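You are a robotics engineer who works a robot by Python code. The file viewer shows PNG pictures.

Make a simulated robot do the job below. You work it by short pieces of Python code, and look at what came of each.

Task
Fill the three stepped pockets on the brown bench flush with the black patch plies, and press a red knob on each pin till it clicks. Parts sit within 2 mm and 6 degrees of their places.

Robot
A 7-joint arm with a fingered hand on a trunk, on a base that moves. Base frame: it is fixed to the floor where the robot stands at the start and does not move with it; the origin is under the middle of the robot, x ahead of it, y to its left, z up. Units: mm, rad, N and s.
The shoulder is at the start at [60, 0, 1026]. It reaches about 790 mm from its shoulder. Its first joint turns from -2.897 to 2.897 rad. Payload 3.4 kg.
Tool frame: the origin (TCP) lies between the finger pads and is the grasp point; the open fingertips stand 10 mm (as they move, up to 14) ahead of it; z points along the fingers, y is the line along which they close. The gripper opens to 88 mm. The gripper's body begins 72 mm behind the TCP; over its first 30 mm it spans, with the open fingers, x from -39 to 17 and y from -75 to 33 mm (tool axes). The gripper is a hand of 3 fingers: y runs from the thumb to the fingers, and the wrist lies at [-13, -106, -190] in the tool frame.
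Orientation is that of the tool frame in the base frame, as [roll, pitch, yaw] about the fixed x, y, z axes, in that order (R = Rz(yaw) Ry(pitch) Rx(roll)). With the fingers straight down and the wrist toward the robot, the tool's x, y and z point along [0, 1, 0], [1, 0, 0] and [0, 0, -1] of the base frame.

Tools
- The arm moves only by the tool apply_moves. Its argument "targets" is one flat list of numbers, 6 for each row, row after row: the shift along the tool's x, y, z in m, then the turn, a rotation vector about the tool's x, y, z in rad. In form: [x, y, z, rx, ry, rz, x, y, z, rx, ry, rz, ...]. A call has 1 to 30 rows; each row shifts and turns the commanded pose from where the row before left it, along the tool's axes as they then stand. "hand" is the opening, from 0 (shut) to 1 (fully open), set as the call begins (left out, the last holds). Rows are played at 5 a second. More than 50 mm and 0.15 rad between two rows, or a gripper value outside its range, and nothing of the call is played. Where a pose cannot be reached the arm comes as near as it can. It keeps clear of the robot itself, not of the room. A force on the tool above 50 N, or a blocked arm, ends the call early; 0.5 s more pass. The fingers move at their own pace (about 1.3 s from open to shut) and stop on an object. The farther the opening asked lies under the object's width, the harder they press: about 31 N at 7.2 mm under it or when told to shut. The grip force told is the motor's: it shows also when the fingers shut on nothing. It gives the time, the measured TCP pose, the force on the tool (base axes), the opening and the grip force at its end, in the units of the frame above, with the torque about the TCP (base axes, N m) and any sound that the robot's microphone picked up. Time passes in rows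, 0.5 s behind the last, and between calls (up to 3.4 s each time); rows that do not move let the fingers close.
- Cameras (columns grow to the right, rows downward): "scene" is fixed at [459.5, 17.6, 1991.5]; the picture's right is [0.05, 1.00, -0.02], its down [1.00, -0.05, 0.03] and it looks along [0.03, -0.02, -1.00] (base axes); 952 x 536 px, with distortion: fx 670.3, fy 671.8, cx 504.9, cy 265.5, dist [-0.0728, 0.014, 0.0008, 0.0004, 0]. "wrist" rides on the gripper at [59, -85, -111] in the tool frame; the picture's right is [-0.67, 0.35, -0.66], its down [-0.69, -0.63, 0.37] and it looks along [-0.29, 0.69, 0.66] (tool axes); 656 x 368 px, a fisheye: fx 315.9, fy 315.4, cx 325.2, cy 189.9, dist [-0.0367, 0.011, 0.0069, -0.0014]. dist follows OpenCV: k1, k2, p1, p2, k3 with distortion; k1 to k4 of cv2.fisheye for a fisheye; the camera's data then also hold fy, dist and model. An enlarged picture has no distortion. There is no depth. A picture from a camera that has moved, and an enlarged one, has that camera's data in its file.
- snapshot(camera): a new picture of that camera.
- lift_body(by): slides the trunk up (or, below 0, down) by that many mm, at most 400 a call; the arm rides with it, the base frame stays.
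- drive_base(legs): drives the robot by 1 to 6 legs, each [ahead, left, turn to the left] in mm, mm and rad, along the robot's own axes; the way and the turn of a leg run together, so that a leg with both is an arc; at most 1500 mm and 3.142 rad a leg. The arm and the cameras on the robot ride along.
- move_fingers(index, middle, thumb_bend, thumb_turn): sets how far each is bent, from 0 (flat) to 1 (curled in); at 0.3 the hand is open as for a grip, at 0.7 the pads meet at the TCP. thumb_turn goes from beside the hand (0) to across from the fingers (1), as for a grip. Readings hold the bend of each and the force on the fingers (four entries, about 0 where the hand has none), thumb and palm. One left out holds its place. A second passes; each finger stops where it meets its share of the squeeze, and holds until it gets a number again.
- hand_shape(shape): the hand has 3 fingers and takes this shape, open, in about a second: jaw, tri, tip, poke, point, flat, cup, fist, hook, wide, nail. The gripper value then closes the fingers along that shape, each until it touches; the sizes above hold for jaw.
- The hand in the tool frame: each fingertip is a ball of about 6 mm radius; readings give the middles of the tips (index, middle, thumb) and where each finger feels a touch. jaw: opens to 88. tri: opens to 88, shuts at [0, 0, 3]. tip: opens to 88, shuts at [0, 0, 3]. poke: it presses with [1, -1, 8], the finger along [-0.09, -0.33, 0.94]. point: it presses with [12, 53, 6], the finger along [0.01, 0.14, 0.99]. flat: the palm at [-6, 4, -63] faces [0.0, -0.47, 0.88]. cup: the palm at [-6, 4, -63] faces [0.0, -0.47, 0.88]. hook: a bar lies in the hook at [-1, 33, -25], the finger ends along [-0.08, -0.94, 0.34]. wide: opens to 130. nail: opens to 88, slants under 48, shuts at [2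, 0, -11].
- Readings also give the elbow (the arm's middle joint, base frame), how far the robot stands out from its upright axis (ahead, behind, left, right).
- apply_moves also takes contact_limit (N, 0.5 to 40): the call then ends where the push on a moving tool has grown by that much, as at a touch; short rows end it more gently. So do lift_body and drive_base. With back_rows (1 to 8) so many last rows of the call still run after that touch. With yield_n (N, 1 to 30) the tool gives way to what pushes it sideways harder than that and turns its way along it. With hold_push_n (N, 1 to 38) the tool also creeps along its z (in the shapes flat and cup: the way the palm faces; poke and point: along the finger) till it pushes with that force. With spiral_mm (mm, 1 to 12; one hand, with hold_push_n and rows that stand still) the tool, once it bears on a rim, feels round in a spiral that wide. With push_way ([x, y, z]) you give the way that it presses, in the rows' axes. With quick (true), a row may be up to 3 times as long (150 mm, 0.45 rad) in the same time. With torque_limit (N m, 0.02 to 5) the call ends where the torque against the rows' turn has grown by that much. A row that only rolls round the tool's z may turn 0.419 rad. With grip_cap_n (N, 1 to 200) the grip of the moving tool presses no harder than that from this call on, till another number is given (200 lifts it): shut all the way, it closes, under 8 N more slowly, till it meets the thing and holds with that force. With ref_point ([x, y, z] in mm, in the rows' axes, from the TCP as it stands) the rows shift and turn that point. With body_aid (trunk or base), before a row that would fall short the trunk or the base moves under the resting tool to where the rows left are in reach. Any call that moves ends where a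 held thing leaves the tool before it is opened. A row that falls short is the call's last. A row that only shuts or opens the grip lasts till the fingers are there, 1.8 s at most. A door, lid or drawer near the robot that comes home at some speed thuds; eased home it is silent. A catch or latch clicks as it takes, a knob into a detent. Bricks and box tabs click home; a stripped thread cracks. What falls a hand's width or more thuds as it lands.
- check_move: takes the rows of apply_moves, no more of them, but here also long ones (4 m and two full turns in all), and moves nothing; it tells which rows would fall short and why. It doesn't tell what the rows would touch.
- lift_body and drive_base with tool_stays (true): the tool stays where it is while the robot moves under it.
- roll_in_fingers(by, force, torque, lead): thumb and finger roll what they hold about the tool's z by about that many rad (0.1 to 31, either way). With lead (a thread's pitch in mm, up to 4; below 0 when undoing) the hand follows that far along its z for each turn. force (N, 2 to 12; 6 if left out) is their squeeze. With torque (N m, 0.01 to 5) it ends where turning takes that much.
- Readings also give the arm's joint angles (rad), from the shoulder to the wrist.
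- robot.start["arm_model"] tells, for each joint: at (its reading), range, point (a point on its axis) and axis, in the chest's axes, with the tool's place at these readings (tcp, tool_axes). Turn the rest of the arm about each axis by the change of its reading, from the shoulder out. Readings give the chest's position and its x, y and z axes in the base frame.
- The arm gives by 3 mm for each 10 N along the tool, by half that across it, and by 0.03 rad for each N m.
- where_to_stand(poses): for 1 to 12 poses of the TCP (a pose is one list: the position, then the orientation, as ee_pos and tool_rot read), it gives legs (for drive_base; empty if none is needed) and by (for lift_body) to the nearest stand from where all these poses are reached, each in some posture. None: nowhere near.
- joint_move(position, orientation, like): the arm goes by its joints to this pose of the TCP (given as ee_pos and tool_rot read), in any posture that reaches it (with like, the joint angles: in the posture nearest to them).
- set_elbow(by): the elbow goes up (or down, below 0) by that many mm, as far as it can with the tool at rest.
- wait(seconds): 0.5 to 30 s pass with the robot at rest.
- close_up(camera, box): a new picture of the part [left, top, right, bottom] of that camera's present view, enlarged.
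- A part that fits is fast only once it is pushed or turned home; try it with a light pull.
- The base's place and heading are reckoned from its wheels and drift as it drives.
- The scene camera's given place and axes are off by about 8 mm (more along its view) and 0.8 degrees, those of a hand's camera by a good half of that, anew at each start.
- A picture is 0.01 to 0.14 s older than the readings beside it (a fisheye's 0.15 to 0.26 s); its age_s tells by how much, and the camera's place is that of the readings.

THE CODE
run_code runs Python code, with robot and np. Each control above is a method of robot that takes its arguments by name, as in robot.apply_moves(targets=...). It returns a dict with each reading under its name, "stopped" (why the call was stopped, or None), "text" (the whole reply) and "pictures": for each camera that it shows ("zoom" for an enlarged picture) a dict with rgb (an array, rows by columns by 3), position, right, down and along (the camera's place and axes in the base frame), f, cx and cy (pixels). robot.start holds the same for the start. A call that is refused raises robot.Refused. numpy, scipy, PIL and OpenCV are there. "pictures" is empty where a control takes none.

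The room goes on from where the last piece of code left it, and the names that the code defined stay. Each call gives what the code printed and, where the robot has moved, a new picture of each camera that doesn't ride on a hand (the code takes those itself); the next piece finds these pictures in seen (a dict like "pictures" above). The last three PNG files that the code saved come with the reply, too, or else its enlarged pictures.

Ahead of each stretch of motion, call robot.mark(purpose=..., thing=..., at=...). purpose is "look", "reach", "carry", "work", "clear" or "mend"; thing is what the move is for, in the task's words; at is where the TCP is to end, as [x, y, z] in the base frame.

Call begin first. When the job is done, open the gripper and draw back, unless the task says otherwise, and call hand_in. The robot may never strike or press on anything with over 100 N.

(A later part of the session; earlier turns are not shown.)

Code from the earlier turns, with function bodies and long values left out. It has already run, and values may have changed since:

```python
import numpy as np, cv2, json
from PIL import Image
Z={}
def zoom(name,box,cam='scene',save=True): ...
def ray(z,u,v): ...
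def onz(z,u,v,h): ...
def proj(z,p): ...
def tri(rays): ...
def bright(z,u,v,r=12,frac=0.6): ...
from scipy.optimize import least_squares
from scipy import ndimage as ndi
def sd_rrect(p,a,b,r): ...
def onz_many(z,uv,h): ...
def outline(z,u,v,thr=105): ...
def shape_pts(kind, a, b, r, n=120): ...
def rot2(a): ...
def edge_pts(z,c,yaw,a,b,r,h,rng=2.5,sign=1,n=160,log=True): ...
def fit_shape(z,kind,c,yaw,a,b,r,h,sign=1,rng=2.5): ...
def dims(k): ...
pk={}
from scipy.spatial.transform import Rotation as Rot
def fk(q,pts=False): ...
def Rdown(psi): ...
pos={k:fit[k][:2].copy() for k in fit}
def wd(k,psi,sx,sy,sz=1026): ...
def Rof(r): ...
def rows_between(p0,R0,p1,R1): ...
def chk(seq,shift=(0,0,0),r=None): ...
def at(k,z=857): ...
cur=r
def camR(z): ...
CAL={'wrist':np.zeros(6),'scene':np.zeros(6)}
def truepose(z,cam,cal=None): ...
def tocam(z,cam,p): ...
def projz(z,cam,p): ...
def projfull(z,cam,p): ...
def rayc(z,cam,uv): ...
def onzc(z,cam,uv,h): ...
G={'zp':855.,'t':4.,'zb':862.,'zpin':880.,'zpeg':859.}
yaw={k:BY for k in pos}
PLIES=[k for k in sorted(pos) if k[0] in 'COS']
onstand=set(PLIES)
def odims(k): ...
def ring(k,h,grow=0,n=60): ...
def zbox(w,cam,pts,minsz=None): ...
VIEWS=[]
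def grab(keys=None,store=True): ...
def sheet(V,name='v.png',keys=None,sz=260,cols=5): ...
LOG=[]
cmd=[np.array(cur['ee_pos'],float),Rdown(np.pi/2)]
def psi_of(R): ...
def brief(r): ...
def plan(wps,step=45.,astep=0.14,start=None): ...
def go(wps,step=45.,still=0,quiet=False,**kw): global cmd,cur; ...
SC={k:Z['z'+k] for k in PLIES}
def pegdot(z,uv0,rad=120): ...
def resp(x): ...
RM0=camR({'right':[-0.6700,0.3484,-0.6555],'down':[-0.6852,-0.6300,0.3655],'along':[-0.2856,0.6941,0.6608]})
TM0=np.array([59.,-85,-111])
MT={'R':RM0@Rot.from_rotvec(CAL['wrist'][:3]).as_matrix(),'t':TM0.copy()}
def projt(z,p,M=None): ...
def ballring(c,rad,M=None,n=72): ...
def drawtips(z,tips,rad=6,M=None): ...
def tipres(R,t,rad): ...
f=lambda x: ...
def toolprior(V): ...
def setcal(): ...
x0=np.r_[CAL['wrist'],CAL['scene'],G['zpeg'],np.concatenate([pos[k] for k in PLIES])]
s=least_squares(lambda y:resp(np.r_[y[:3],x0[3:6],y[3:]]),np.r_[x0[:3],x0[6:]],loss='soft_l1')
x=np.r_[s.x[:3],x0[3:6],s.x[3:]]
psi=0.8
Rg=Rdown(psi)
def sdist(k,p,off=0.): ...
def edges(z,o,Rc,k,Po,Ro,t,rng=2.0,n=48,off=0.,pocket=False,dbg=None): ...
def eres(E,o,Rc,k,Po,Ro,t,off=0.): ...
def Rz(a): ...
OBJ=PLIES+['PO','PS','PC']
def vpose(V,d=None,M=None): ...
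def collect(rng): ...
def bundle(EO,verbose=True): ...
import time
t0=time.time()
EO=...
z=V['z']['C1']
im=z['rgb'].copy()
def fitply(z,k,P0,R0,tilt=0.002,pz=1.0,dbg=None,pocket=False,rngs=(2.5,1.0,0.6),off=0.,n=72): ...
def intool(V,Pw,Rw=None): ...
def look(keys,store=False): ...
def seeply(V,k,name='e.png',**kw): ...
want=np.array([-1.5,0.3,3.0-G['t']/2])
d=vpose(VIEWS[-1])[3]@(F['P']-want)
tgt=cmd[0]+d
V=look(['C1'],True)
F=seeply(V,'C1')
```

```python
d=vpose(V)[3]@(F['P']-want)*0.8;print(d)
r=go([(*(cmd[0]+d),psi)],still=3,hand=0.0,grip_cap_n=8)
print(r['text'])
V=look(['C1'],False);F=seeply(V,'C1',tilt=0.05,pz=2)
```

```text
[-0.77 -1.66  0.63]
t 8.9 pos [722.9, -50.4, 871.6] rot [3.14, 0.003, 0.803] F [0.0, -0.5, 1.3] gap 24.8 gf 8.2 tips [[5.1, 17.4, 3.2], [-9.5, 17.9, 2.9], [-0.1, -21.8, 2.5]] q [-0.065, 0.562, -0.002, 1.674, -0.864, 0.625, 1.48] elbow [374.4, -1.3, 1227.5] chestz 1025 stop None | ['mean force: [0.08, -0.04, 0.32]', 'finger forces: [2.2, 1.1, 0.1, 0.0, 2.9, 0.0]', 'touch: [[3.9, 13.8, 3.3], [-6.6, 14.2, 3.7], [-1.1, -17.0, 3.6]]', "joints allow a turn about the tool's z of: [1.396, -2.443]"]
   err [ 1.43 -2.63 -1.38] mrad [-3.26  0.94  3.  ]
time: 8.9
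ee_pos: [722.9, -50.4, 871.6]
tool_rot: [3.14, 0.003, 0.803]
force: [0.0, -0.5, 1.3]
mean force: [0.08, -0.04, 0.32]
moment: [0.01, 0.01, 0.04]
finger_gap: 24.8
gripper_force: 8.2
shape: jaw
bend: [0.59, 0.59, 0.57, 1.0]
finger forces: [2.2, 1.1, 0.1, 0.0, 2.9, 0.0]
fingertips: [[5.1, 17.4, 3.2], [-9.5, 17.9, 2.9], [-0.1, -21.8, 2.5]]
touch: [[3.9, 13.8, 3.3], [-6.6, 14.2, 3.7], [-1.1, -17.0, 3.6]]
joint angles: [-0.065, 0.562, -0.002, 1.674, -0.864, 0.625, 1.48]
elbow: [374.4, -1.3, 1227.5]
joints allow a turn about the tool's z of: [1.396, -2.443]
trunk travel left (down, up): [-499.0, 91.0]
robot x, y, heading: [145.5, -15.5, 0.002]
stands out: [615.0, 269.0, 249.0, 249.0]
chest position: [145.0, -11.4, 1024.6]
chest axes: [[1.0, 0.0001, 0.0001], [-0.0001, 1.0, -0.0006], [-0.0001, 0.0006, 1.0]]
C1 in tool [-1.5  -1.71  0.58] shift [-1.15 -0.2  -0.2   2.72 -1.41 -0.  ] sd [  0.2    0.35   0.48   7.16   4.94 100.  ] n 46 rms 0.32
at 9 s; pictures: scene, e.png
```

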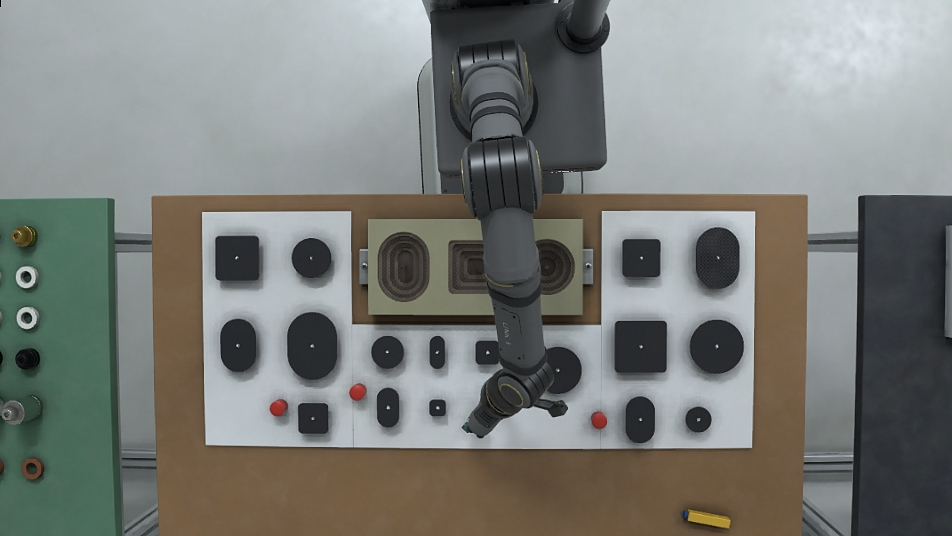

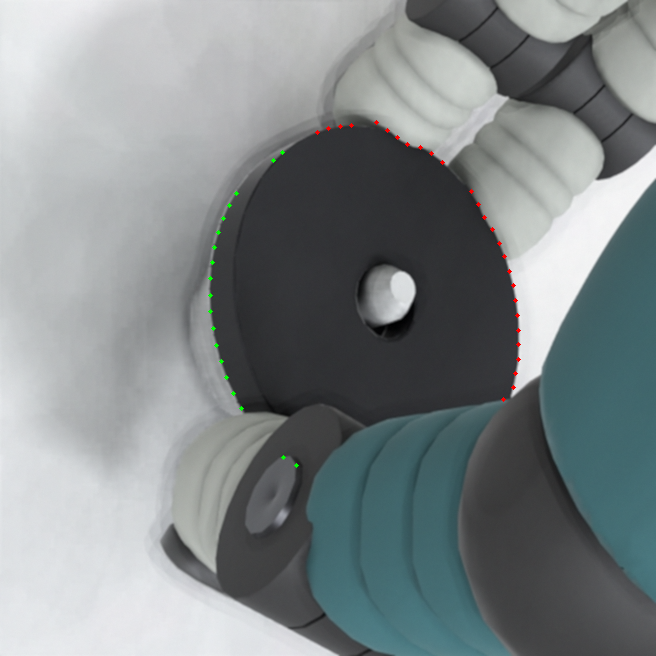

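```python
V0=VIEWS[0];o,Rc=vpose(V0)[:2]
T=[]
def pw(z,o,Rc,p):
    c=(np.atleast_2d(p)-o)@Rc;return np.stack([z['cx']+z['f']*c[:,0]/c[:,2],z['cy']+z['f']*c[:,1]/c[:,2]],-1)
for k in ('PO','PS','PC'):
    z=V0['z'][k];c=pw(z,o,Rc,np.r_[pos[k],880])[0]
    u0,v0=int(c[0])-60,int(c[1])-60;im=cv2.resize(z['rgb'][v0:v0+120,u0:u0+120],None,fx=4,fy=4,interpolation=cv2.INTER_CUBIC)
    im=np.clip(im*1.6,0,255).astype(np.uint8)
    for h in range(855,910,5):
        u,v=(pw(z,o,Rc,np.r_[pos[k],h])[0]-[u0,v0]+0.5)*4
        cv2.circle(im,(int(u),int(v)),2,(255,0,0),-1);cv2.putText(im,str(h),(int(u)+45,int(v)+4),0,0.4,(0,255,255),1)
    T.append(im)
    # height of the tip from the scene picture's parallax
    o2,d2=rayc(SC[k],'scene',pk[k[1]][0]);p,e=tri([(o2,d2[0]),(np.r_[pos[k],0],np.array([0,0,1.]))]);print(k,p,e)
Image.fromarray(np.hstack(T)).save('pins.png')
for V_ in VIEWS+[V]: print(np.array(toolprior(V_)[2]).round(1).tolist())
print([l[0] for l in LOG])
```

```text
PO [ 474.08 -176.82  905.46] [np.float64(0.6045319328277147), np.float64(0.6045319328275843)]
PS [480.92 -56.77 898.04] [np.float64(0.04779922312337489), np.float64(0.047799223123398335)]
PC [487.2   63.15 898.33] [np.float64(0.021845046034810415), np.float64(0.021845046034677636)]
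[[434.1, -274.1, 1186.2], [435.7, -274.7, 1186.0], [434.7, -275.4, 1185.5]]
[[601.8, -152.4, 1041.1], [603.1, -152.6, 1039.3], [601.9, -151.5, 1039.9]]
[[721.9, -53.0, 904.4], [721.4, -53.4, 904.9], [721.3, -52.1, 903.0]]
[[723.3, -46.6, 871.8], [724.4, -46.3, 872.7], [723.0, -46.8, 871.3]]
[[722.9, -50.4, 871.6], [723.8, -51.3, 872.9], [722.8, -48.9, 872.0]]
[array([ 600., -150., 1040.]), array([721.19, -50.66, 905.  ]), array([722.24, -46.11, 872.36]), array([721.47, -47.77, 872.98])]
at 9 s; pictures: pins.png
```

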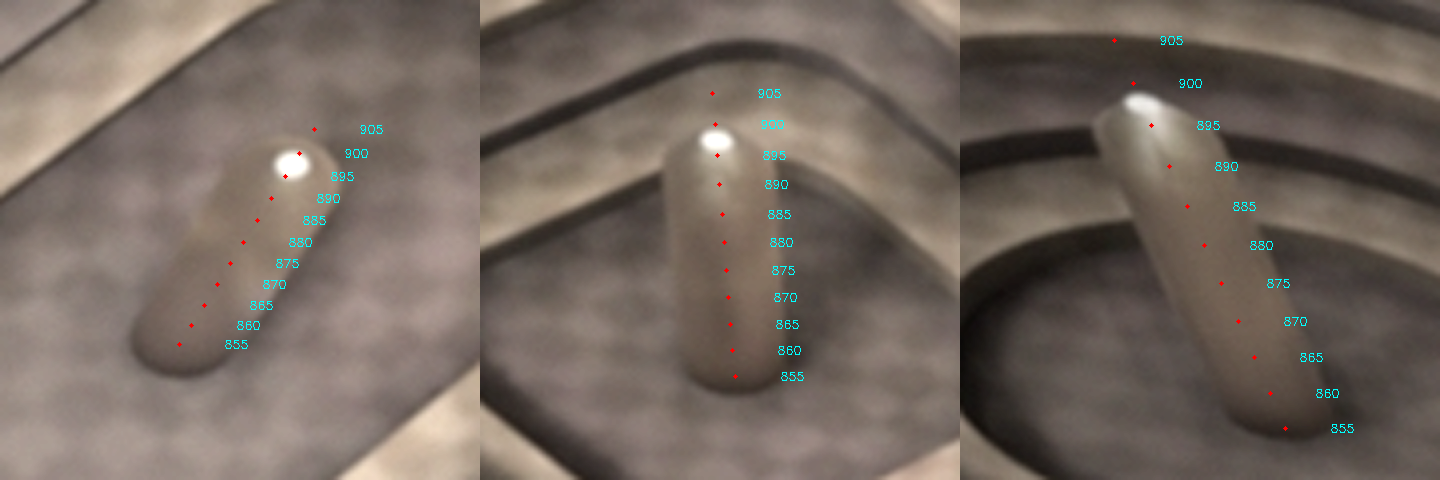

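```python
G['zpin']=897.5
held=F;onstand.discard('C1')
def chkw(wps):
    rows,_,_=plan(wps,step=1e4,astep=1.0);return robot.check_move(targets=[float(x) for row in rows for x in row])['text'].split('\n')[0]
def arc(p0,psi0,p1,psi1,zt,up=10.,n=None,down=8.):
    """lift, sweep over at height zt, come down: waypoints one row apart"""
    p0=np.array(p0,float);p1=np.array(p1,float)
    a=p0+[0,0,up];b=p1+[0,0,down]
    u=np.linspace(0,1,400);e=u*u*(3-2*u)
    xy=a[:2]+np.outer(e,b[:2]-a[:2]);ps=psi0+(psi1-psi0)*e
    L=np.linalg.norm(b[:2]-a[:2]);s=e*L
    zt=max(zt,a[2],b[2]);rr=min(45.,L/2)
    z=zt-(zt-a[2])*np.clip(1-np.sqrt(s/rr),0,1)**1.5-(zt-b[2])*np.clip(1-np.sqrt((L-s)/rr),0,1)**1.5
    Pn=np.c_[xy,z];ds=np.maximum(np.linalg.norm(np.diff(Pn,axis=0),axis=1)/48,np.abs(np.diff(ps))/0.145)
    # slower near both ends
    S=np.r_[0,np.cumsum(ds)];T_=S[-1]
    dist=np.minimum(S,T_-S);S2=np.r_[0,np.cumsum(ds/np.clip(0.35+0.8*dist[1:],0,1))]
    n=int(np.ceil(S2[-1]));t=np.linspace(0,S2[-1],n+1)[1:]
    W_=[(*a,psi0)] if up>0 else []
    W_+=[(*[np.interp(x,S2,Pn[:,i]) for i in range(3)],np.interp(x,S2,ps),49.5) for x in t]
    if down>0: W_.append((*p1,psi1))
    return W_
PSI_C=0.5
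tgt=np.r_[pos['PC'],908]-Rdown(PSI_C)@np.r_[held['P'][:2],0]
wps=arc(cmd[0],psi,tgt,PSI_C,925)
print(np.array([w[:4] for w in wps]));print(chkw(wps))
robot.mark(purpose='carry',thing='smallest round patch ply',at=[float(tgt[0]),float(tgt[1]),875.])
r=go(wps);psi=PSI_C
def lookheld(k,H0,extra=()):
    s=robot.snapshot(camera='wrist');w=s['pictures']['wrist']
    V={'full':w,'read':cur,'z':{},'d':np.zeros(6)};V['prior']=toolprior(V)[:2]
    p,R=vpose(V)[2:]
    a,b,r_=dims(k);q,nn=shape_pts('',a,b,r_-1e-6,60);q=np.c_[q+nn*8,np.zeros(60)]@H0['R'].T+H0['P']
    V['z'][k]=robot.close_up(camera='wrist',box=zbox(w,'wrist',q@R.T+p))['pictures']['zoom']
    for kk in extra:
        b=zbox(w,'wrist',ring(kk,G['zb'] if kk[0]=='P' else G['zp'],grow=8))
        if b: V['z'][kk]=robot.close_up(camera='wrist',box=b)['pictures']['zoom']
    return V
V=lookheld('C1',held,['PC','PS','PO'])
im1=V['z']['C1']['rgb'].copy();H1=fitply(V['z']['C1'],'C1',held['P'],held['R'],tilt=0.05,pz=1,dbg=im1);print(H1)
im2=V['z']['PC']['rgb'].copy();P0,R0=intool(V,np.r_[pos['PC'],G['zb']],Rz(yaw['PC']));PF=fitply(V['z']['PC'],'PC',P0,R0,tilt=0.0015,pz=0.8,dbg=im2,pocket=True,off=G['off']);print(PF)
Image.fromarray(np.hstack([im1,im2])).save('e.png');Image.fromarray(V['full']['rgb']).save('w.png')
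```

```text
[[721.47 -47.77 882.98   0.8 ]
 [714.2  -44.32 906.57   0.79]
 [678.13 -27.21 925.     0.74]
 [635.57  -7.01 925.     0.69]
 [593.01  13.18 925.     0.63]
 [550.45  33.38 925.     0.58]
 [509.82  52.66 923.59   0.53]
 [489.36  62.37 916.     0.5 ]
 [489.36  62.37 908.     0.5 ]]
every row is in reach
t 11.3 pos [490.1, 62.1, 909.2] rot [3.138, -0.003, 0.504] F [0.3, -0.1, -0.7] gap 23.3 gf 8.1 tips [[4.3, 17.4, 2.7], [-9.9, 16.7, 2.4], [0.0, -21.3, 3.2]] q [-0.421, -0.035, 0.204, 2.365, -0.757, 1.047, 2.161] elbow [225.1, 3.4, 1284.7] chestz 1025 stop None | ['finger forces: [4.9, 3.2, 0.0, 0.0, 7.8, 0.1]', 'touch: [[4.5, 13.9, 3.8], [-7.9, 13.6, 3.5], [-1.4, -16.8, 3.8]]', "joints allow a turn about the tool's z of: [2.618, -0.524]"]
   err [ 0.74 -0.27  1.2 ] mrad [-1.71 -4.36  3.99]
{'P': array([-2.15, -1.25,  0.66]), 'R': array([[ 0.66,  0.75, -0.02],
       [ 0.75, -0.66, -0.  ],
       [-0.02, -0.02, -1.  ]]), 'sd': array([ 0.35,  0.62,  0.86,  9.63, 11.92, 99.98]), 'n': 17, 'rms': np.float64(0.1594734188197403), 'x': array([ -0.64,   0.45,   0.08,  10.96, -15.17,   0.01])}
{'P': array([-2.18, -2.25, 26.58]), 'R': array([[ 0.85,  0.53,  0.  ],
       [ 0.53, -0.85,  0.01],
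       [ 0.  , -0.  , -1.  ]]), 'sd': array([ 0.03,  0.03,  0.06,  1.07,  0.99, 99.93]), 'n': 55, 'rms': np.float64(0.30179806047964564), 'x': array([-0.07,  0.84, -0.78,  1.27,  1.03,  0.04])}
at 11 s; pictures: scene, e.png, w.png
```

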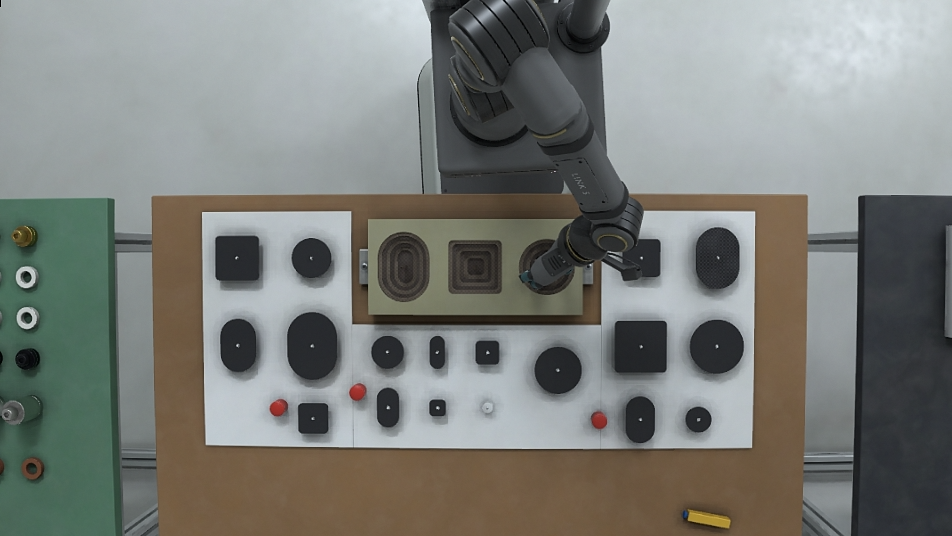

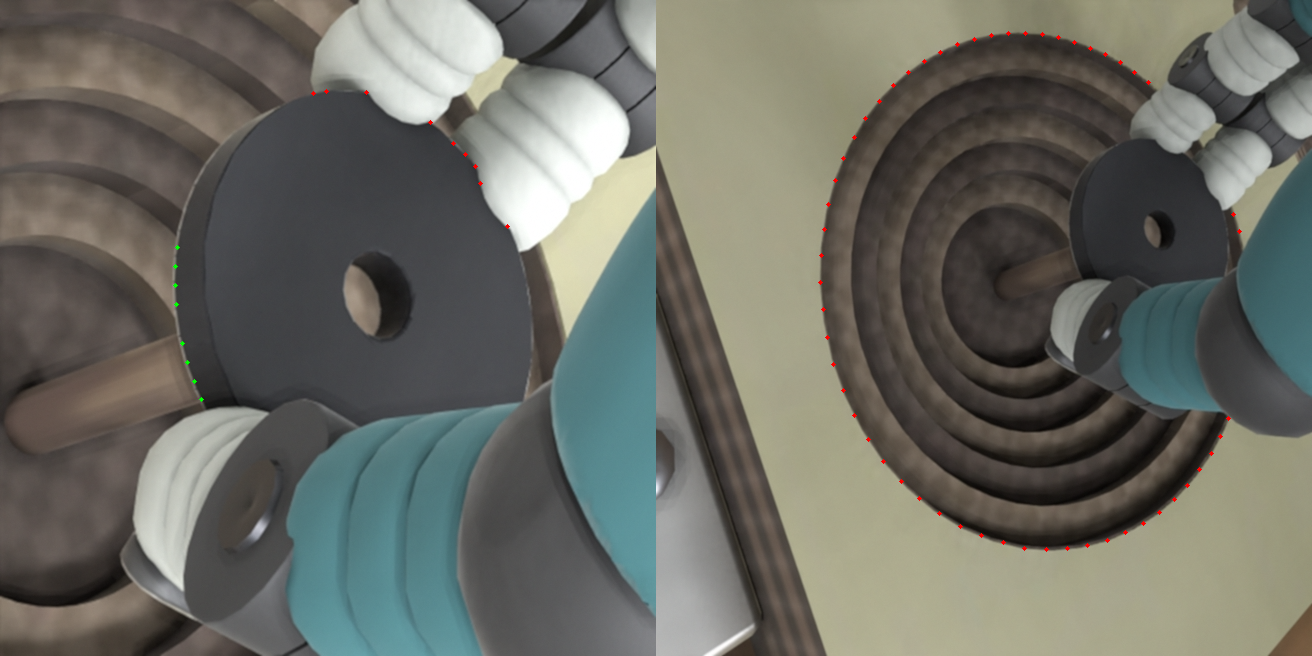

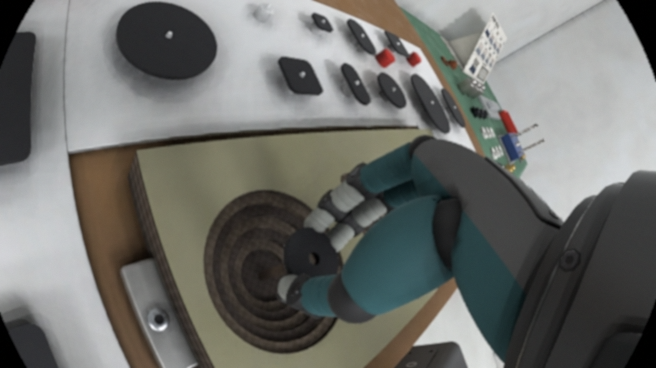

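```python
def edges(z,o,Rc,k,Po,Ro,t,rng=2.0,n=48,off=0.,pocket=False,dbg=None):
    a,b,r=dims(k[1]+'6') if k[0]=='P' else dims(k)
    p,nn=shape_pts('',a,b,r-1e-6,n);p=p+nn*off
    oc=Ro.T@(o-Po)
    vis=((oc[:2]-p)*nn).sum(1)>0
    lev=(vis&(not pocket)).astype(float)
    def pr(q):
        c=(q@Ro.T+Po-o)@Rc;return np.stack([z['cx']+z['f']*c[:,0]/c[:,2],z['cy']+z['f']*c[:,1]/c[:,2]],-1),c
    P3=np.c_[p,-lev*t];uv,c=pr(P3)
    tg=pr(P3+np.c_[-nn[:,1],nn[:,0],0*lev]*0.1)[0]-uv;tg/=np.linalg.norm(tg,axis=1)[:,None]
    nv=np.c_[tg[:,1],-tg[:,0]];ou=pr(P3+np.c_[nn,0*lev]*0.1)[0]-uv;nv*=np.sign((nv*ou).sum(1))[:,None]
    rgb=z['rgb'].astype(float);g0=rgb.mean(2);g=g0 if pocket else g0+2.0*(rgb[...,0]-rgb[...,2]);Hh,Ww=g.shape
    sm=cv2.blur(rgb,(3,3))
    out=[];
    for i in range(n):
        if c[i,2]<20: continue
        sc=z['f']/c[i,2];L=max(rng*sc,4.);s=np.arange(-L-9,L+9.01,0.25)
        q=uv[i]+s[:,None]*nv[i]
        if q.min()<3 or q[:,0].max()>Ww-4 or q[:,1].max()>Hh-4: continue
        v=np.mean([ndi.map_coordinates(g,(q+j*tg[i]).T[::-1],order=1) for j in(-2,-1,0,1,2)],0)
        d=ndi.gaussian_filter1d(v,5,order=1);d[:36]=0;d[-36:]=0;j=d.argmax()
        if j<=36 or j>=len(s)-37: continue
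        vi,vo=v[j-24],v[j+24]
        ci=sm[int(q[j-24,1]),int(q[j-24,0])];co=sm[int(q[j+24,1]),int(q[j+24,0])]
        if pocket:
            if vo-vi<20 or co[1]-co[2]<10 or co[1]<co[0]-8 or co[0]<80: continue
        elif ci.mean()>100 or ci[0]-ci[2]>4 or vo-vi<18 or ci[1]-ci[0]>12 or co[1]-co[0]>22: continue
        dj=0.5*(d[j-1]-d[j+1])/(d[j-1]-2*d[j]+d[j+1]-1e-12)
        e=uv[i]+(s[j]+0.25*dj)*nv[i]
        out.append([(e[0]-z['cx'])/z['f'],(e[1]-z['cy'])/z['f'],1,lev[i]])
        if dbg is not None: cv2.circle(dbg,(int(round(e[0])),int(round(e[1]))),2,(0,255,0) if lev[i] else (255,0,0),-1)
    out=np.array(out).reshape(-1,4);out[:,:3]/=np.linalg.norm(out[:,:3],axis=1)[:,None]
    return out
def drawhole(im,z,F,rad=3.3):
    th=np.linspace(0,2*np.pi,24,endpoint=False)
    for u,v in projt(z,np.c_[rad*np.cos(th),rad*np.sin(th),0*th]@F['R'].T+F['P']): cv2.circle(im,(int(round(u)),int(round(v))),1,(255,255,0),-1)
def show(F): 
    return 'P %s x %s sd %s n %d rms %.2f'%(F['P'],F['x'],F['sd'],F['n'],F['rms'])
im1=V['z']['C1']['rgb'].copy();H1=fitply(V['z']['C1'],'C1',held['P'],held['R'],tilt=0.05,pz=1,dbg=im1);print(show(H1));drawhole(im1,V['z']['C1'],H1)
Image.fromarray(cv2.resize(im1,None,fx=1.5,fy=1.5)).save('e.png')
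```

```text
P [-2.05 -1.44  0.34] x [-0.54  0.27 -0.23  5.58 -3.33  0.06] sd [  0.21   0.39   0.51   7.73   6.13 100.  ] n 33 rms 0.31
at 11 s; pictures: e.png
```

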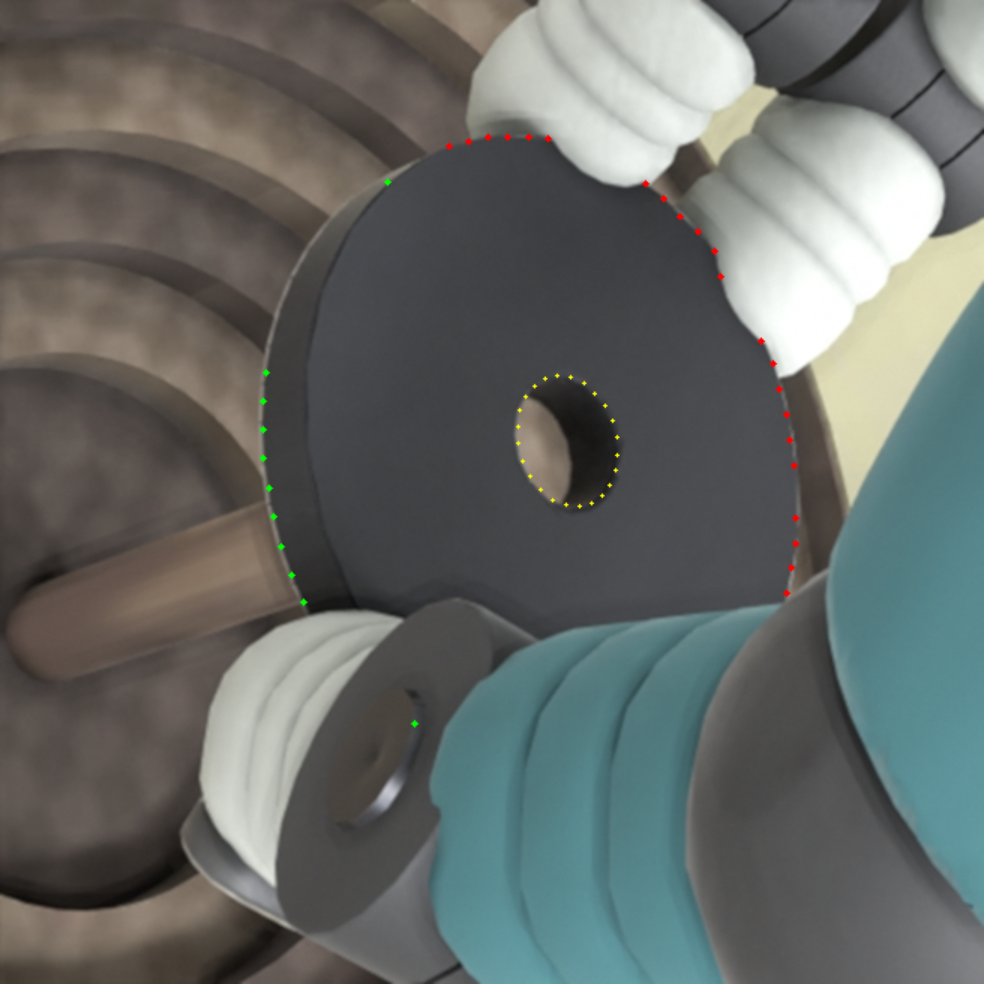

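```python
R=vpose(V)[3];d=R@(PF['P']-H1['P']);print(d)
VP1=V
a=cmd[0]+np.r_[d[:2],-4]; b=cmd[0]+np.r_[d[:2],-(PF['P'][2]+2)]
r=go([(*a,psi,5),(*b,psi,5)],contact_limit=5)
V=lookheld('C1',H1,['PC'])
im1=V['z']['C1']['rgb'].copy();H2=fitply(V['z']['C1'],'C1',H1['P'],H1['R'],tilt=0.05,pz=1,dbg=im1);print(H2 and show(H2))
im2=V['z']['PC']['rgb'].copy();P0,R0=intool(V,np.r_[pos['PC'],G['zb']],Rz(yaw['PC']));PF2=fitply(V['z']['PC'],'PC',P0,R0,tilt=0.0015,pz=0.8,dbg=im2,pocket=True,off=G['off']);print(show(PF2))
Image.fromarray(np.hstack([im1,im2])).save('e.png')
```

```text
[ -0.43   0.57 -26.23]
t 12.9 pos [490.2, 62.3, 879.4] rot [3.14, -0.003, 0.504] F [-1.7, 0.2, 0.0] gap 23.3 gf 8.0 tips [[4.3, 17.4, 2.7], [-9.9, 16.7, 2.4], [0.0, -21.3, 3.2]] q [-0.422, 0.049, 0.206, 2.391, -0.82, 0.981, 2.264] elbow [245.4, 12.3, 1285.9] chestz 1026 stop None | ['finger forces: [4.8, 3.0, 0.0, 0.0, 8.2, 0.0]', 'touch: [[4.0, 12.7, 2.4], [-7.7, 12.9, 2.7], [-1.8, -17.2, 4.1]]', "joints allow a turn about the tool's z of: [2.618, -0.349]"]
   err [ 1.27 -0.64 -0.02] mrad [ 0.05 -3.4   4.  ]
P [-3.47  0.06  1.32] x [-1.43  1.49  0.97 63.58  6.33 -0.01] sd [ 0.23  0.41  0.59 12.5   7.4  99.8 ] n 19 rms 0.65
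P [-1.97 -2.15 -1.24] x [ 0.46  1.    0.41  1.36  0.93 -0.01] sd [ 0.03  0.03  0.05  1.05  0.86 99.91] n 52 rms 0.28
at 13 s; pictures: scene, e.png
```

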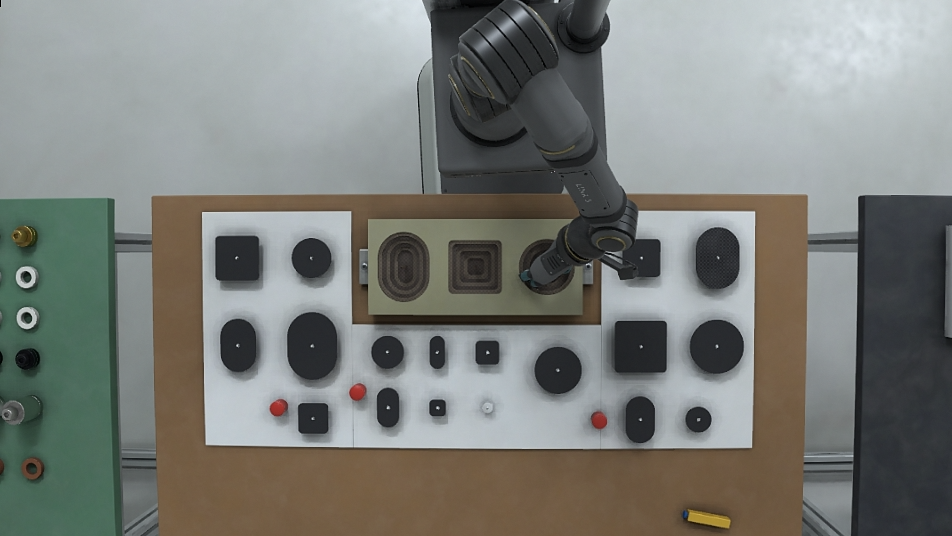

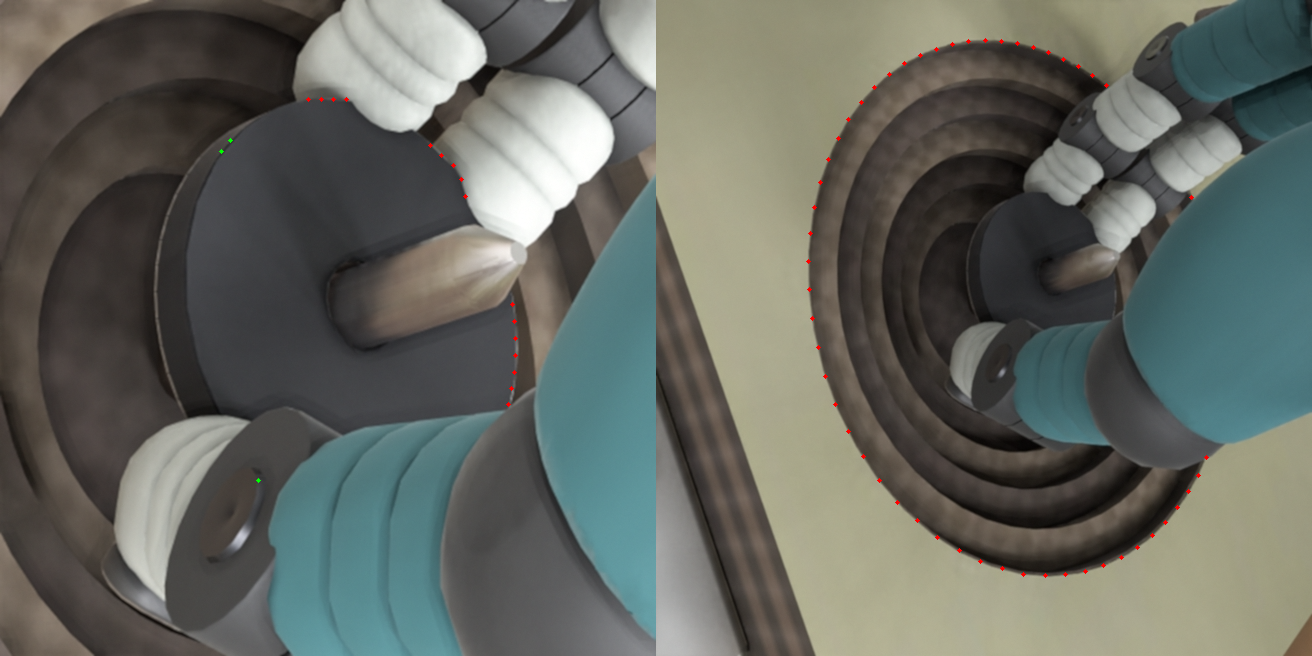

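```python
robot.mark(purpose='clear',thing='smallest round patch ply',at=[float(cmd[0][0]),float(cmd[0][1]),915.])
r=go([],still=2,hand=38.5/88)
r=go([(*(cmd[0]+[0,0,10]),psi),(*(cmd[0]+[0,0,36]),psi)])
V=look(['PC','PS'],True)
Image.fromarray(cv2.resize(V['z']['PC']['rgb'],None,fx=1.5,fy=1.5)).save('e.png')
```

```text
t 14.5 pos [490.0, 62.3, 879.5] rot [3.139, -0.001, 0.506] F [-0.5, 1.0, 0.4] gap 37.1 gf 0.1 tips [[4.4, 24.3, 2.4], [-9.1, 24.7, 3.7], [-0.1, -26.3, 2.6]] q [-0.422, 0.049, 0.206, 2.391, -0.82, 0.981, 2.264] elbow [245.4, 12.3, 1285.9] chestz 1026 stop None | ['mean force: [-0.06, 0.25, 0.15]', 'finger forces: [0.8, 0.0, 0.1, 0.0, 0.0, 0.0]', 'touch: [[7.5, 25.7, 10.0], -, -]', "joints allow a turn about the tool's z of: [2.618, -0.349]"]
   err [ 1.07 -0.64  0.08] mrad [-1.79 -2.13  6.  ]
t 15.5 pos [489.0, 61.8, 915.4] rot [3.138, -0.002, 0.504] F [-0.4, 0.7, -0.2] gap 37.5 gf 0.0 tips [[5.3, 25.1, 3.8], [-9.1, 24.7, 3.7], [-0.1, -26.3, 2.6]] q [-0.419, -0.054, 0.206, 2.356, -0.74, 1.065, 2.136] elbow [220.3, 1.8, 1286.0] chestz 1026 stop None | ['finger forces: [0.1, 0.0, 0.0, 0.0, 0.0, 0.0]', "joints allow a turn about the tool's z of: [2.618, -0.524]"]
   err [ 0.07 -1.14 -0.02] mrad [-2.19 -3.48  4.  ]
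at 15 s; pictures: scene, e.png
```

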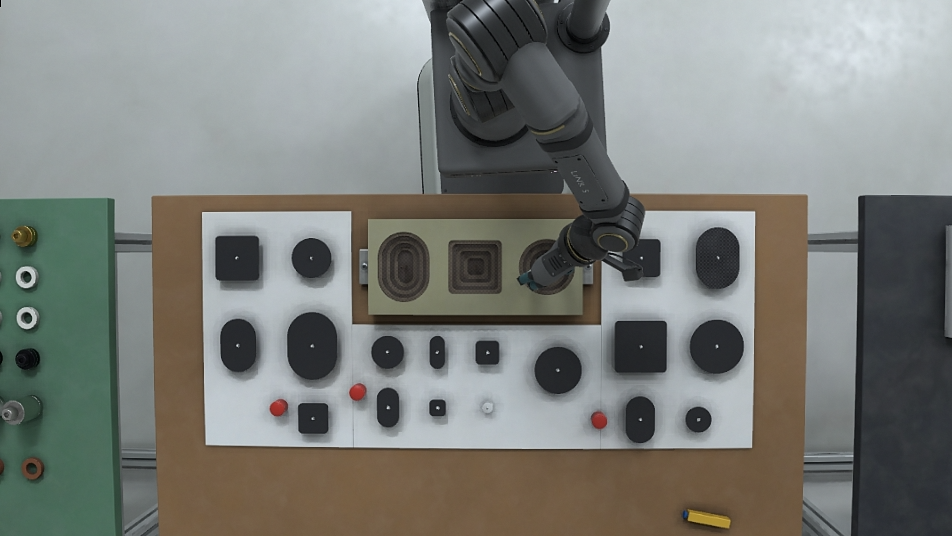

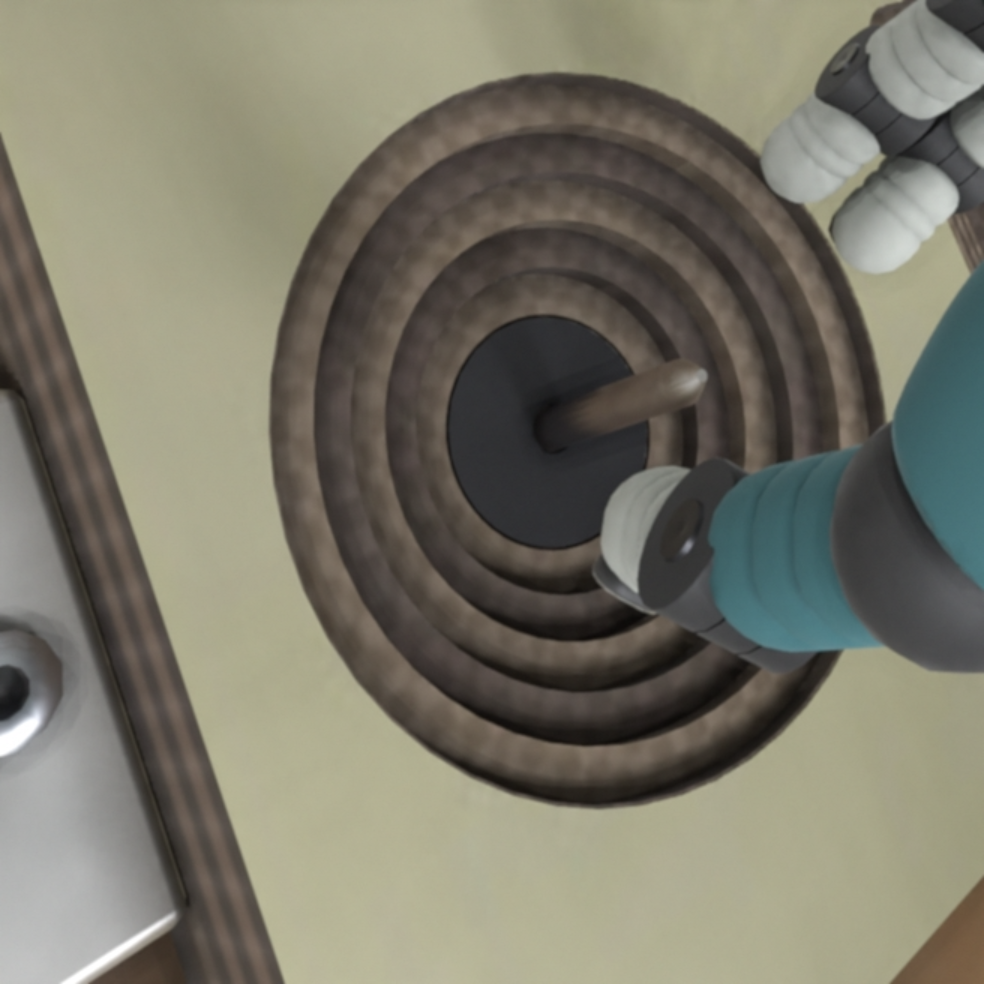

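```python
OFFS=np.array([1.0,-0.6,-0.4]);SH=np.array([205.7,-11.8,1025.])
def wdist(xy,ps,z=873): return np.linalg.norm(np.r_[xy,z]+Rdown(ps)@np.array([-13,-106,-190])-SH)
def holeedges(z,Po,Ro,rng=0.8,n=24,dbg=None):
    th=np.linspace(0,2*np.pi,n,endpoint=False);nn=np.c_[np.cos(th),np.sin(th),0*th]
    rgb=z['rgb'].astype(float);Hh,Ww=rgb.shape[:2];out=[]
    s=np.arange(-rng-0.5,rng+0.501,0.025)
    for i in range(n):
        q=projt(z,(nn[i]*(3.5+s[:,None]))@Ro.T+Po)
        if q.min()<3 or q[:,0].max()>Ww-4 or q[:,1].max()>Hh-4: continue
        v=np.array([ndi.map_coordinates(rgb[...,c],q.T[::-1],order=1) for c in range(3)])
        d=np.linalg.norm(ndi.gaussian_filter1d(v,5,axis=1,order=1),axis=0);d[:20]=0;d[-20:]=0;j=d.argmax()
        if j<=20 or j>=len(s)-21: continue
        co=v[:,j+18];ci=v[:,j-18]
        if co.mean()>100 or co[0]-co[2]>4 or co[1]-co[0]>12 or np.linalg.norm(co-ci)<14: continue
        out.append([(q[j,0]-z['cx'])/z['f'],(q[j,1]-z['cy'])/z['f'],1])
        if dbg is not None: cv2.circle(dbg,(int(round(q[j,0])),int(round(q[j,1]))),1,(255,255,0),-1)
    out=np.array(out).reshape(-1,3);return out/np.linalg.norm(out,axis=1)[:,None]
def fitheld(z,zh,k,H0,tilt=0.03,pz=0.6,dbg=None,dbgh=None):
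    x=np.zeros(6);o,Rc=MT['t'],MT['R']
    un=lambda x:(H0['P']+x[:3],H0['R']@Rot.from_rotvec(x[3:]/1000).as_matrix())
    for it,rng in enumerate((1.6,0.8,0.5)):
        E=edges(z,o,Rc,k,*un(x),G['t'],rng,n=120,dbg=dbg if it==2 else None)
        Eh=holeedges(zh,*un(x),rng=(1.3,0.7,0.4)[it],dbg=dbgh if it==2 else None)
        if len(E)+len(Eh)<10: return None
        def f(x):
            Po,Ro=un(x)
            e=(eres(E,o,Rc,k,Po,Ro,G['t'])-G['bw']*1e-4)/(6e-4 if it else 2e-3) if len(E) else np.zeros(0)
            oc=Ro.T@(o-Po);d=Eh@(Ro.T@Rc).T;p=oc[:2]+d[:,:2]*(-oc[2]/d[:,2])[:,None]
            e=np.r_[e,(np.linalg.norm(p,axis=1)-3.5)/(0.1 if it else 0.3)]
            return np.r_[np.sign(e)*np.sqrt(np.log1p(e*e)),x[:2]/3,x[2]/pz,x[3:5]/(1000*tilt),x[5]/100]
        s=least_squares(f,x);x=s.x
    Pp,Rp=un(x)
    return dict(P=Pp,R=Rp,sd=np.sqrt(np.diag(np.linalg.inv(s.jac.T@s.jac))),n=len(E),nh=len(Eh),rms=np.median(np.abs(s.fun[:-6])),x=x)
def reach(k,ps,width,gx=-1.5,gy=-1.0,gz=1.2,margin=14,zt=918,up=0,name=''):
    global psi,WANT,V,F
    WANT=np.array([gx,gy,gz])
    tgt=np.r_[pos[k],G['zp']]-Rdown(ps)@WANT-OFFS
    wps=arc(cmd[0],psi,tgt+[0,0,10],ps,zt,up=up,down=10)+[(*tgt,ps,6)]
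    c=chkw(wps)
    if not c.startswith('every row'): print(c);raise RuntimeError('reach')
    robot.mark(purpose='reach',thing=name,at=[float(x) for x in tgt])
    go(wps,hand=min(1,(width+margin)/(130 if cur['shape']=='wide' else 88)));psi=ps
    V=look([k],True);F=seeply(V,k)
    print('to correct',F['P']-WANT)
for ps in np.arange(1.4,2.2,0.1): print('%.1f %d'%(ps,wdist(pos['C2'],ps)),end='; ')
reach('C2',1.7,44,name='second round patch ply')
```

```text
1.4 555; 1.5 549; 1.6 544; 1.7 540; 1.8 537; 1.9 535; 2.0 535; 2.1 536; 2.2 538; t 18.8 pos [761.6, 311.3, 872.1] rot [-3.141, 0.0, 1.703] F [-0.3, -0.2, 0.6] gap 60.4 gf 0.2 tips [[4.4, 33.9, 3.8], [-8.8, 35.2, 3.7], [-0.1, -35.4, 3.0]] q [-0.398, 1.03, 0.387, 0.923, -0.862, 0.75, 0.883] elbow [421.7, 89.6, 1133.1] chestz 1026 stop None | ['finger forces: [0.1, 0.0, 0.0, 0.0, 0.0, 0.0]', "joints allow a turn about the tool's z of: [0.524, -1.047]"]
   err [ 1.31 -0.24 -0.92] mrad [-0.08  0.59  3.  ]
C2 in tool [-3.3  -1.71  0.24] shift [-0.63 -0.16 -0.42  0.58  0.36  0.  ] sd [  0.07   0.14   0.19   1.72   1.9  100.  ] n 43 rms 0.25
to correct [-1.8  -0.71 -0.96]
at 19 s; pictures: scene, e.png
```

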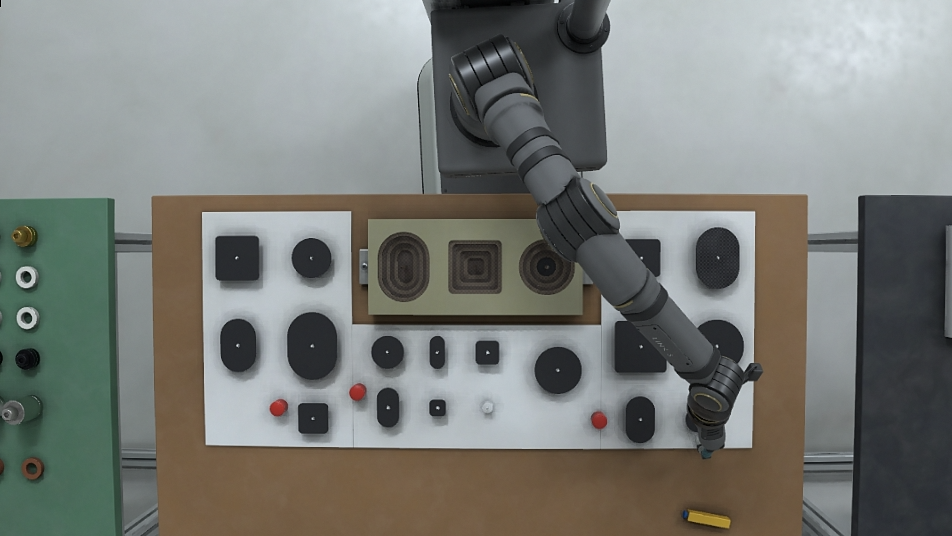

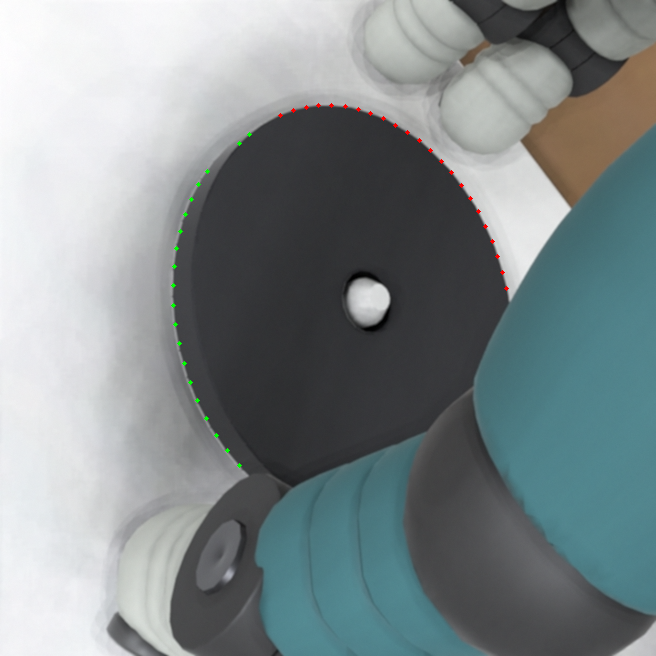

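```python
def lookheld(k,H0,extra=()):
    s=robot.snapshot(camera='wrist');w=s['pictures']['wrist']
    V={'full':w,'read':cur,'z':{},'d':np.zeros(6)};V['prior']=toolprior(V)[:2]
    p,R=vpose(V)[2:]
    a,b,r_=dims(k);q,nn=shape_pts('',a,b,r_-1e-6,60);q=np.c_[q+nn*6,np.zeros(60)]@H0['R'].T+H0['P']
    V['z'][k]=robot.close_up(camera='wrist',box=zbox(w,'wrist',q@R.T+p))['pictures']['zoom']
    V['hole']=robot.close_up(camera='wrist',box=zbox(w,'wrist',(H0['P']@R.T+p)[None],minsz=60))['pictures']['zoom']
    for kk in extra:
        b=zbox(w,'wrist',ring(kk,G['zb'] if kk[0]=='P' else G['zp'],grow=8))
        if b: V['z'][kk]=robot.close_up(camera='wrist',box=b)['pictures']['zoom']
    return V
def yaw_in(Rt): # yaw of a part's x axis in the tool frame
    return np.arctan2(Rt[1,0],Rt[0,0])
def grip(k,cap=8,gain=0.7,tol=0.9,still=4):
    global held,V
    e=F['P']-WANT;e=np.where(np.abs(e)>np.array([1.5,1.5,0.7])*tol/0.9,e,0)
    d=vpose(V)[3]@e*gain
    go([(*(cmd[0]+d),psi)] if np.any(e) else [],still=still,hand=0.0,grip_cap_n=cap)
    H0=dict(P=F['P']-e*gain,R=F['R'])
    V=lookheld(k,H0);im=V['z'][k]['rgb'].copy()
    held=fitply(V['z'][k],k,H0['P'],H0['R'],tilt=0.01,pz=1.0,dbg=im,rngs=(3.0,1.2,0.6),n=120);print('held',show(held))
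    Image.fromarray(im).save('g.png');onstand.discard(k)
def seepocket(V,pkk,im=None):
    P0,R0=intool(V,np.r_[pos[pkk],G['zb']],Rz(yaw[pkk]))
    return fitply(V['z'][pkk],pkk,P0,R0,tilt=0.0015,pz=0.8,dbg=im,pocket=True,off=G['off'],n=120)
def hoverlook(k):
    global V,H1,PF
    pkk='P'+k[0]
    V=lookheld(k,held,[pkk])
    im1=V['z'][k]['rgb'].copy();im3=V['hole']['rgb'].copy();H1=fitheld(V['z'][k],V['hole'],k,held,dbg=im1,dbgh=im3);print('ply',show(H1),'nh',H1['nh']);drawhole(im1,V['z'][k],H1)
    im2=V['z'][pkk]['rgb'].copy();PF=seepocket(V,pkk,im2);print('pocket',show(PF))
    R=vpose(V)[3];print('pin - hole (base)',R@(PF['P']-H1['P']))
    Image.fromarray(np.hstack([cv2.resize(i,(560,560),interpolation=cv2.INTER_AREA) for i in (im1,im2,im3)])).save('e.png')
def carry(k,ps,zh=908,zt=922,name='',dpsi=0.):
    global psi
    pkk='P'+k[0]
    tgt=np.r_[pos[pkk],zh]-Rdown(ps)@np.r_[held['P'][:2],0]-np.r_[OFFP[:2],0]
    wps=arc(cmd[0],psi,tgt,ps,zt,up=9,down=6)
    c=chkw(wps)
    if not c.startswith('every row'): print(c);raise RuntimeError('reach')
    robot.mark(purpose='carry',thing=name,at=[float(tgt[0]),float(tgt[1]),880.])
    go(wps);psi=ps
    hoverlook(k)
OFFP=np.array([0.8,-0.3,0])
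grip('C2')
assert cur['gripper_force']>5 and 30<cur['finger_gap']<46
carry('C2',0.6,name='second round patch ply')
```

```text
t 20.4 pos [762.3, 311.2, 873.1] rot [-3.141, 0.0, 1.703] F [2.7, 0.4, 0.4] gap 38.4 gf 7.8 tips [[5.2, 22.0, 3.3], [-8.9, 21.9, 3.3], [-0.2, -30.0, 2.4]] q [-0.391, 1.023, 0.387, 0.934, -0.862, 0.747, 0.881] elbow [420.2, 90.2, 1134.3] chestz 1026 stop None | ['mean force: [1.04, 0.07, 0.24]', 'finger forces: [3.4, 2.8, 0.0, 0.1, 3.2, 0.1]', 'touch: [[4.0, 18.0, 2.6], [-7.6, 18.6, 3.1], [0.3, -25.1, 2.3]]', "joints allow a turn about the tool's z of: [0.524, -1.047]"]
   err [ 1.85  0.91 -0.59] mrad [-0.08  0.59  3.  ]
held P [-0.86 -2.81  0.92] x [ 1.18 -1.1   0.01 -5.67  7.63 -0.04] sd [ 0.11  0.21  0.29  2.56  3.95 99.9 ] n 73 rms 0.32
t 24.0 pos [488.1, 61.1, 909.5] rot [3.138, 0.002, 0.602] F [0.5, -0.7, 0.7] gap 36.5 gf 7.6 tips [[5.0, 21.0, 3.2], [-9.2, 21.0, 3.3], [-0.6, -31.1, 2.6]] q [-0.403, -0.077, 0.22, 2.409, -0.782, 0.993, 2.094] elbow [217.2, 1.1, 1287.7] chestz 1026 stop None | ['finger forces: [4.2, 2.7, 0.0, 0.1, 7.0, 0.0]', 'touch: [[3.9, 17.1, 3.0], [-8.1, 16.1, 3.1], [-0.3, -25.9, 3.1]]', "joints allow a turn about the tool's z of: [2.618, -0.349]"]
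   err [-0.61 -0.51  1.5 ] mrad [-4.09 -0.38  2.  ]
ply P [-0.74 -4.7   1.18] x [ 0.11 -1.89  0.26 16.61 -5.3  -0.01] sd [ 0.11  0.19  0.25  4.24  4.15 99.96] n 39 rms 0.50 nh 21
pocket P [ 0.36 -1.7  26.58] x [ 0.34  0.61 -1.4   0.06  0.42 -0.  ] sd [ 0.02  0.02  0.05  0.89  0.89 99.99] n 91 rms 0.31
pin - hole (base) [  2.59  -1.97 -25.39]
at 24 s; pictures: scene, g.png, e.png
```

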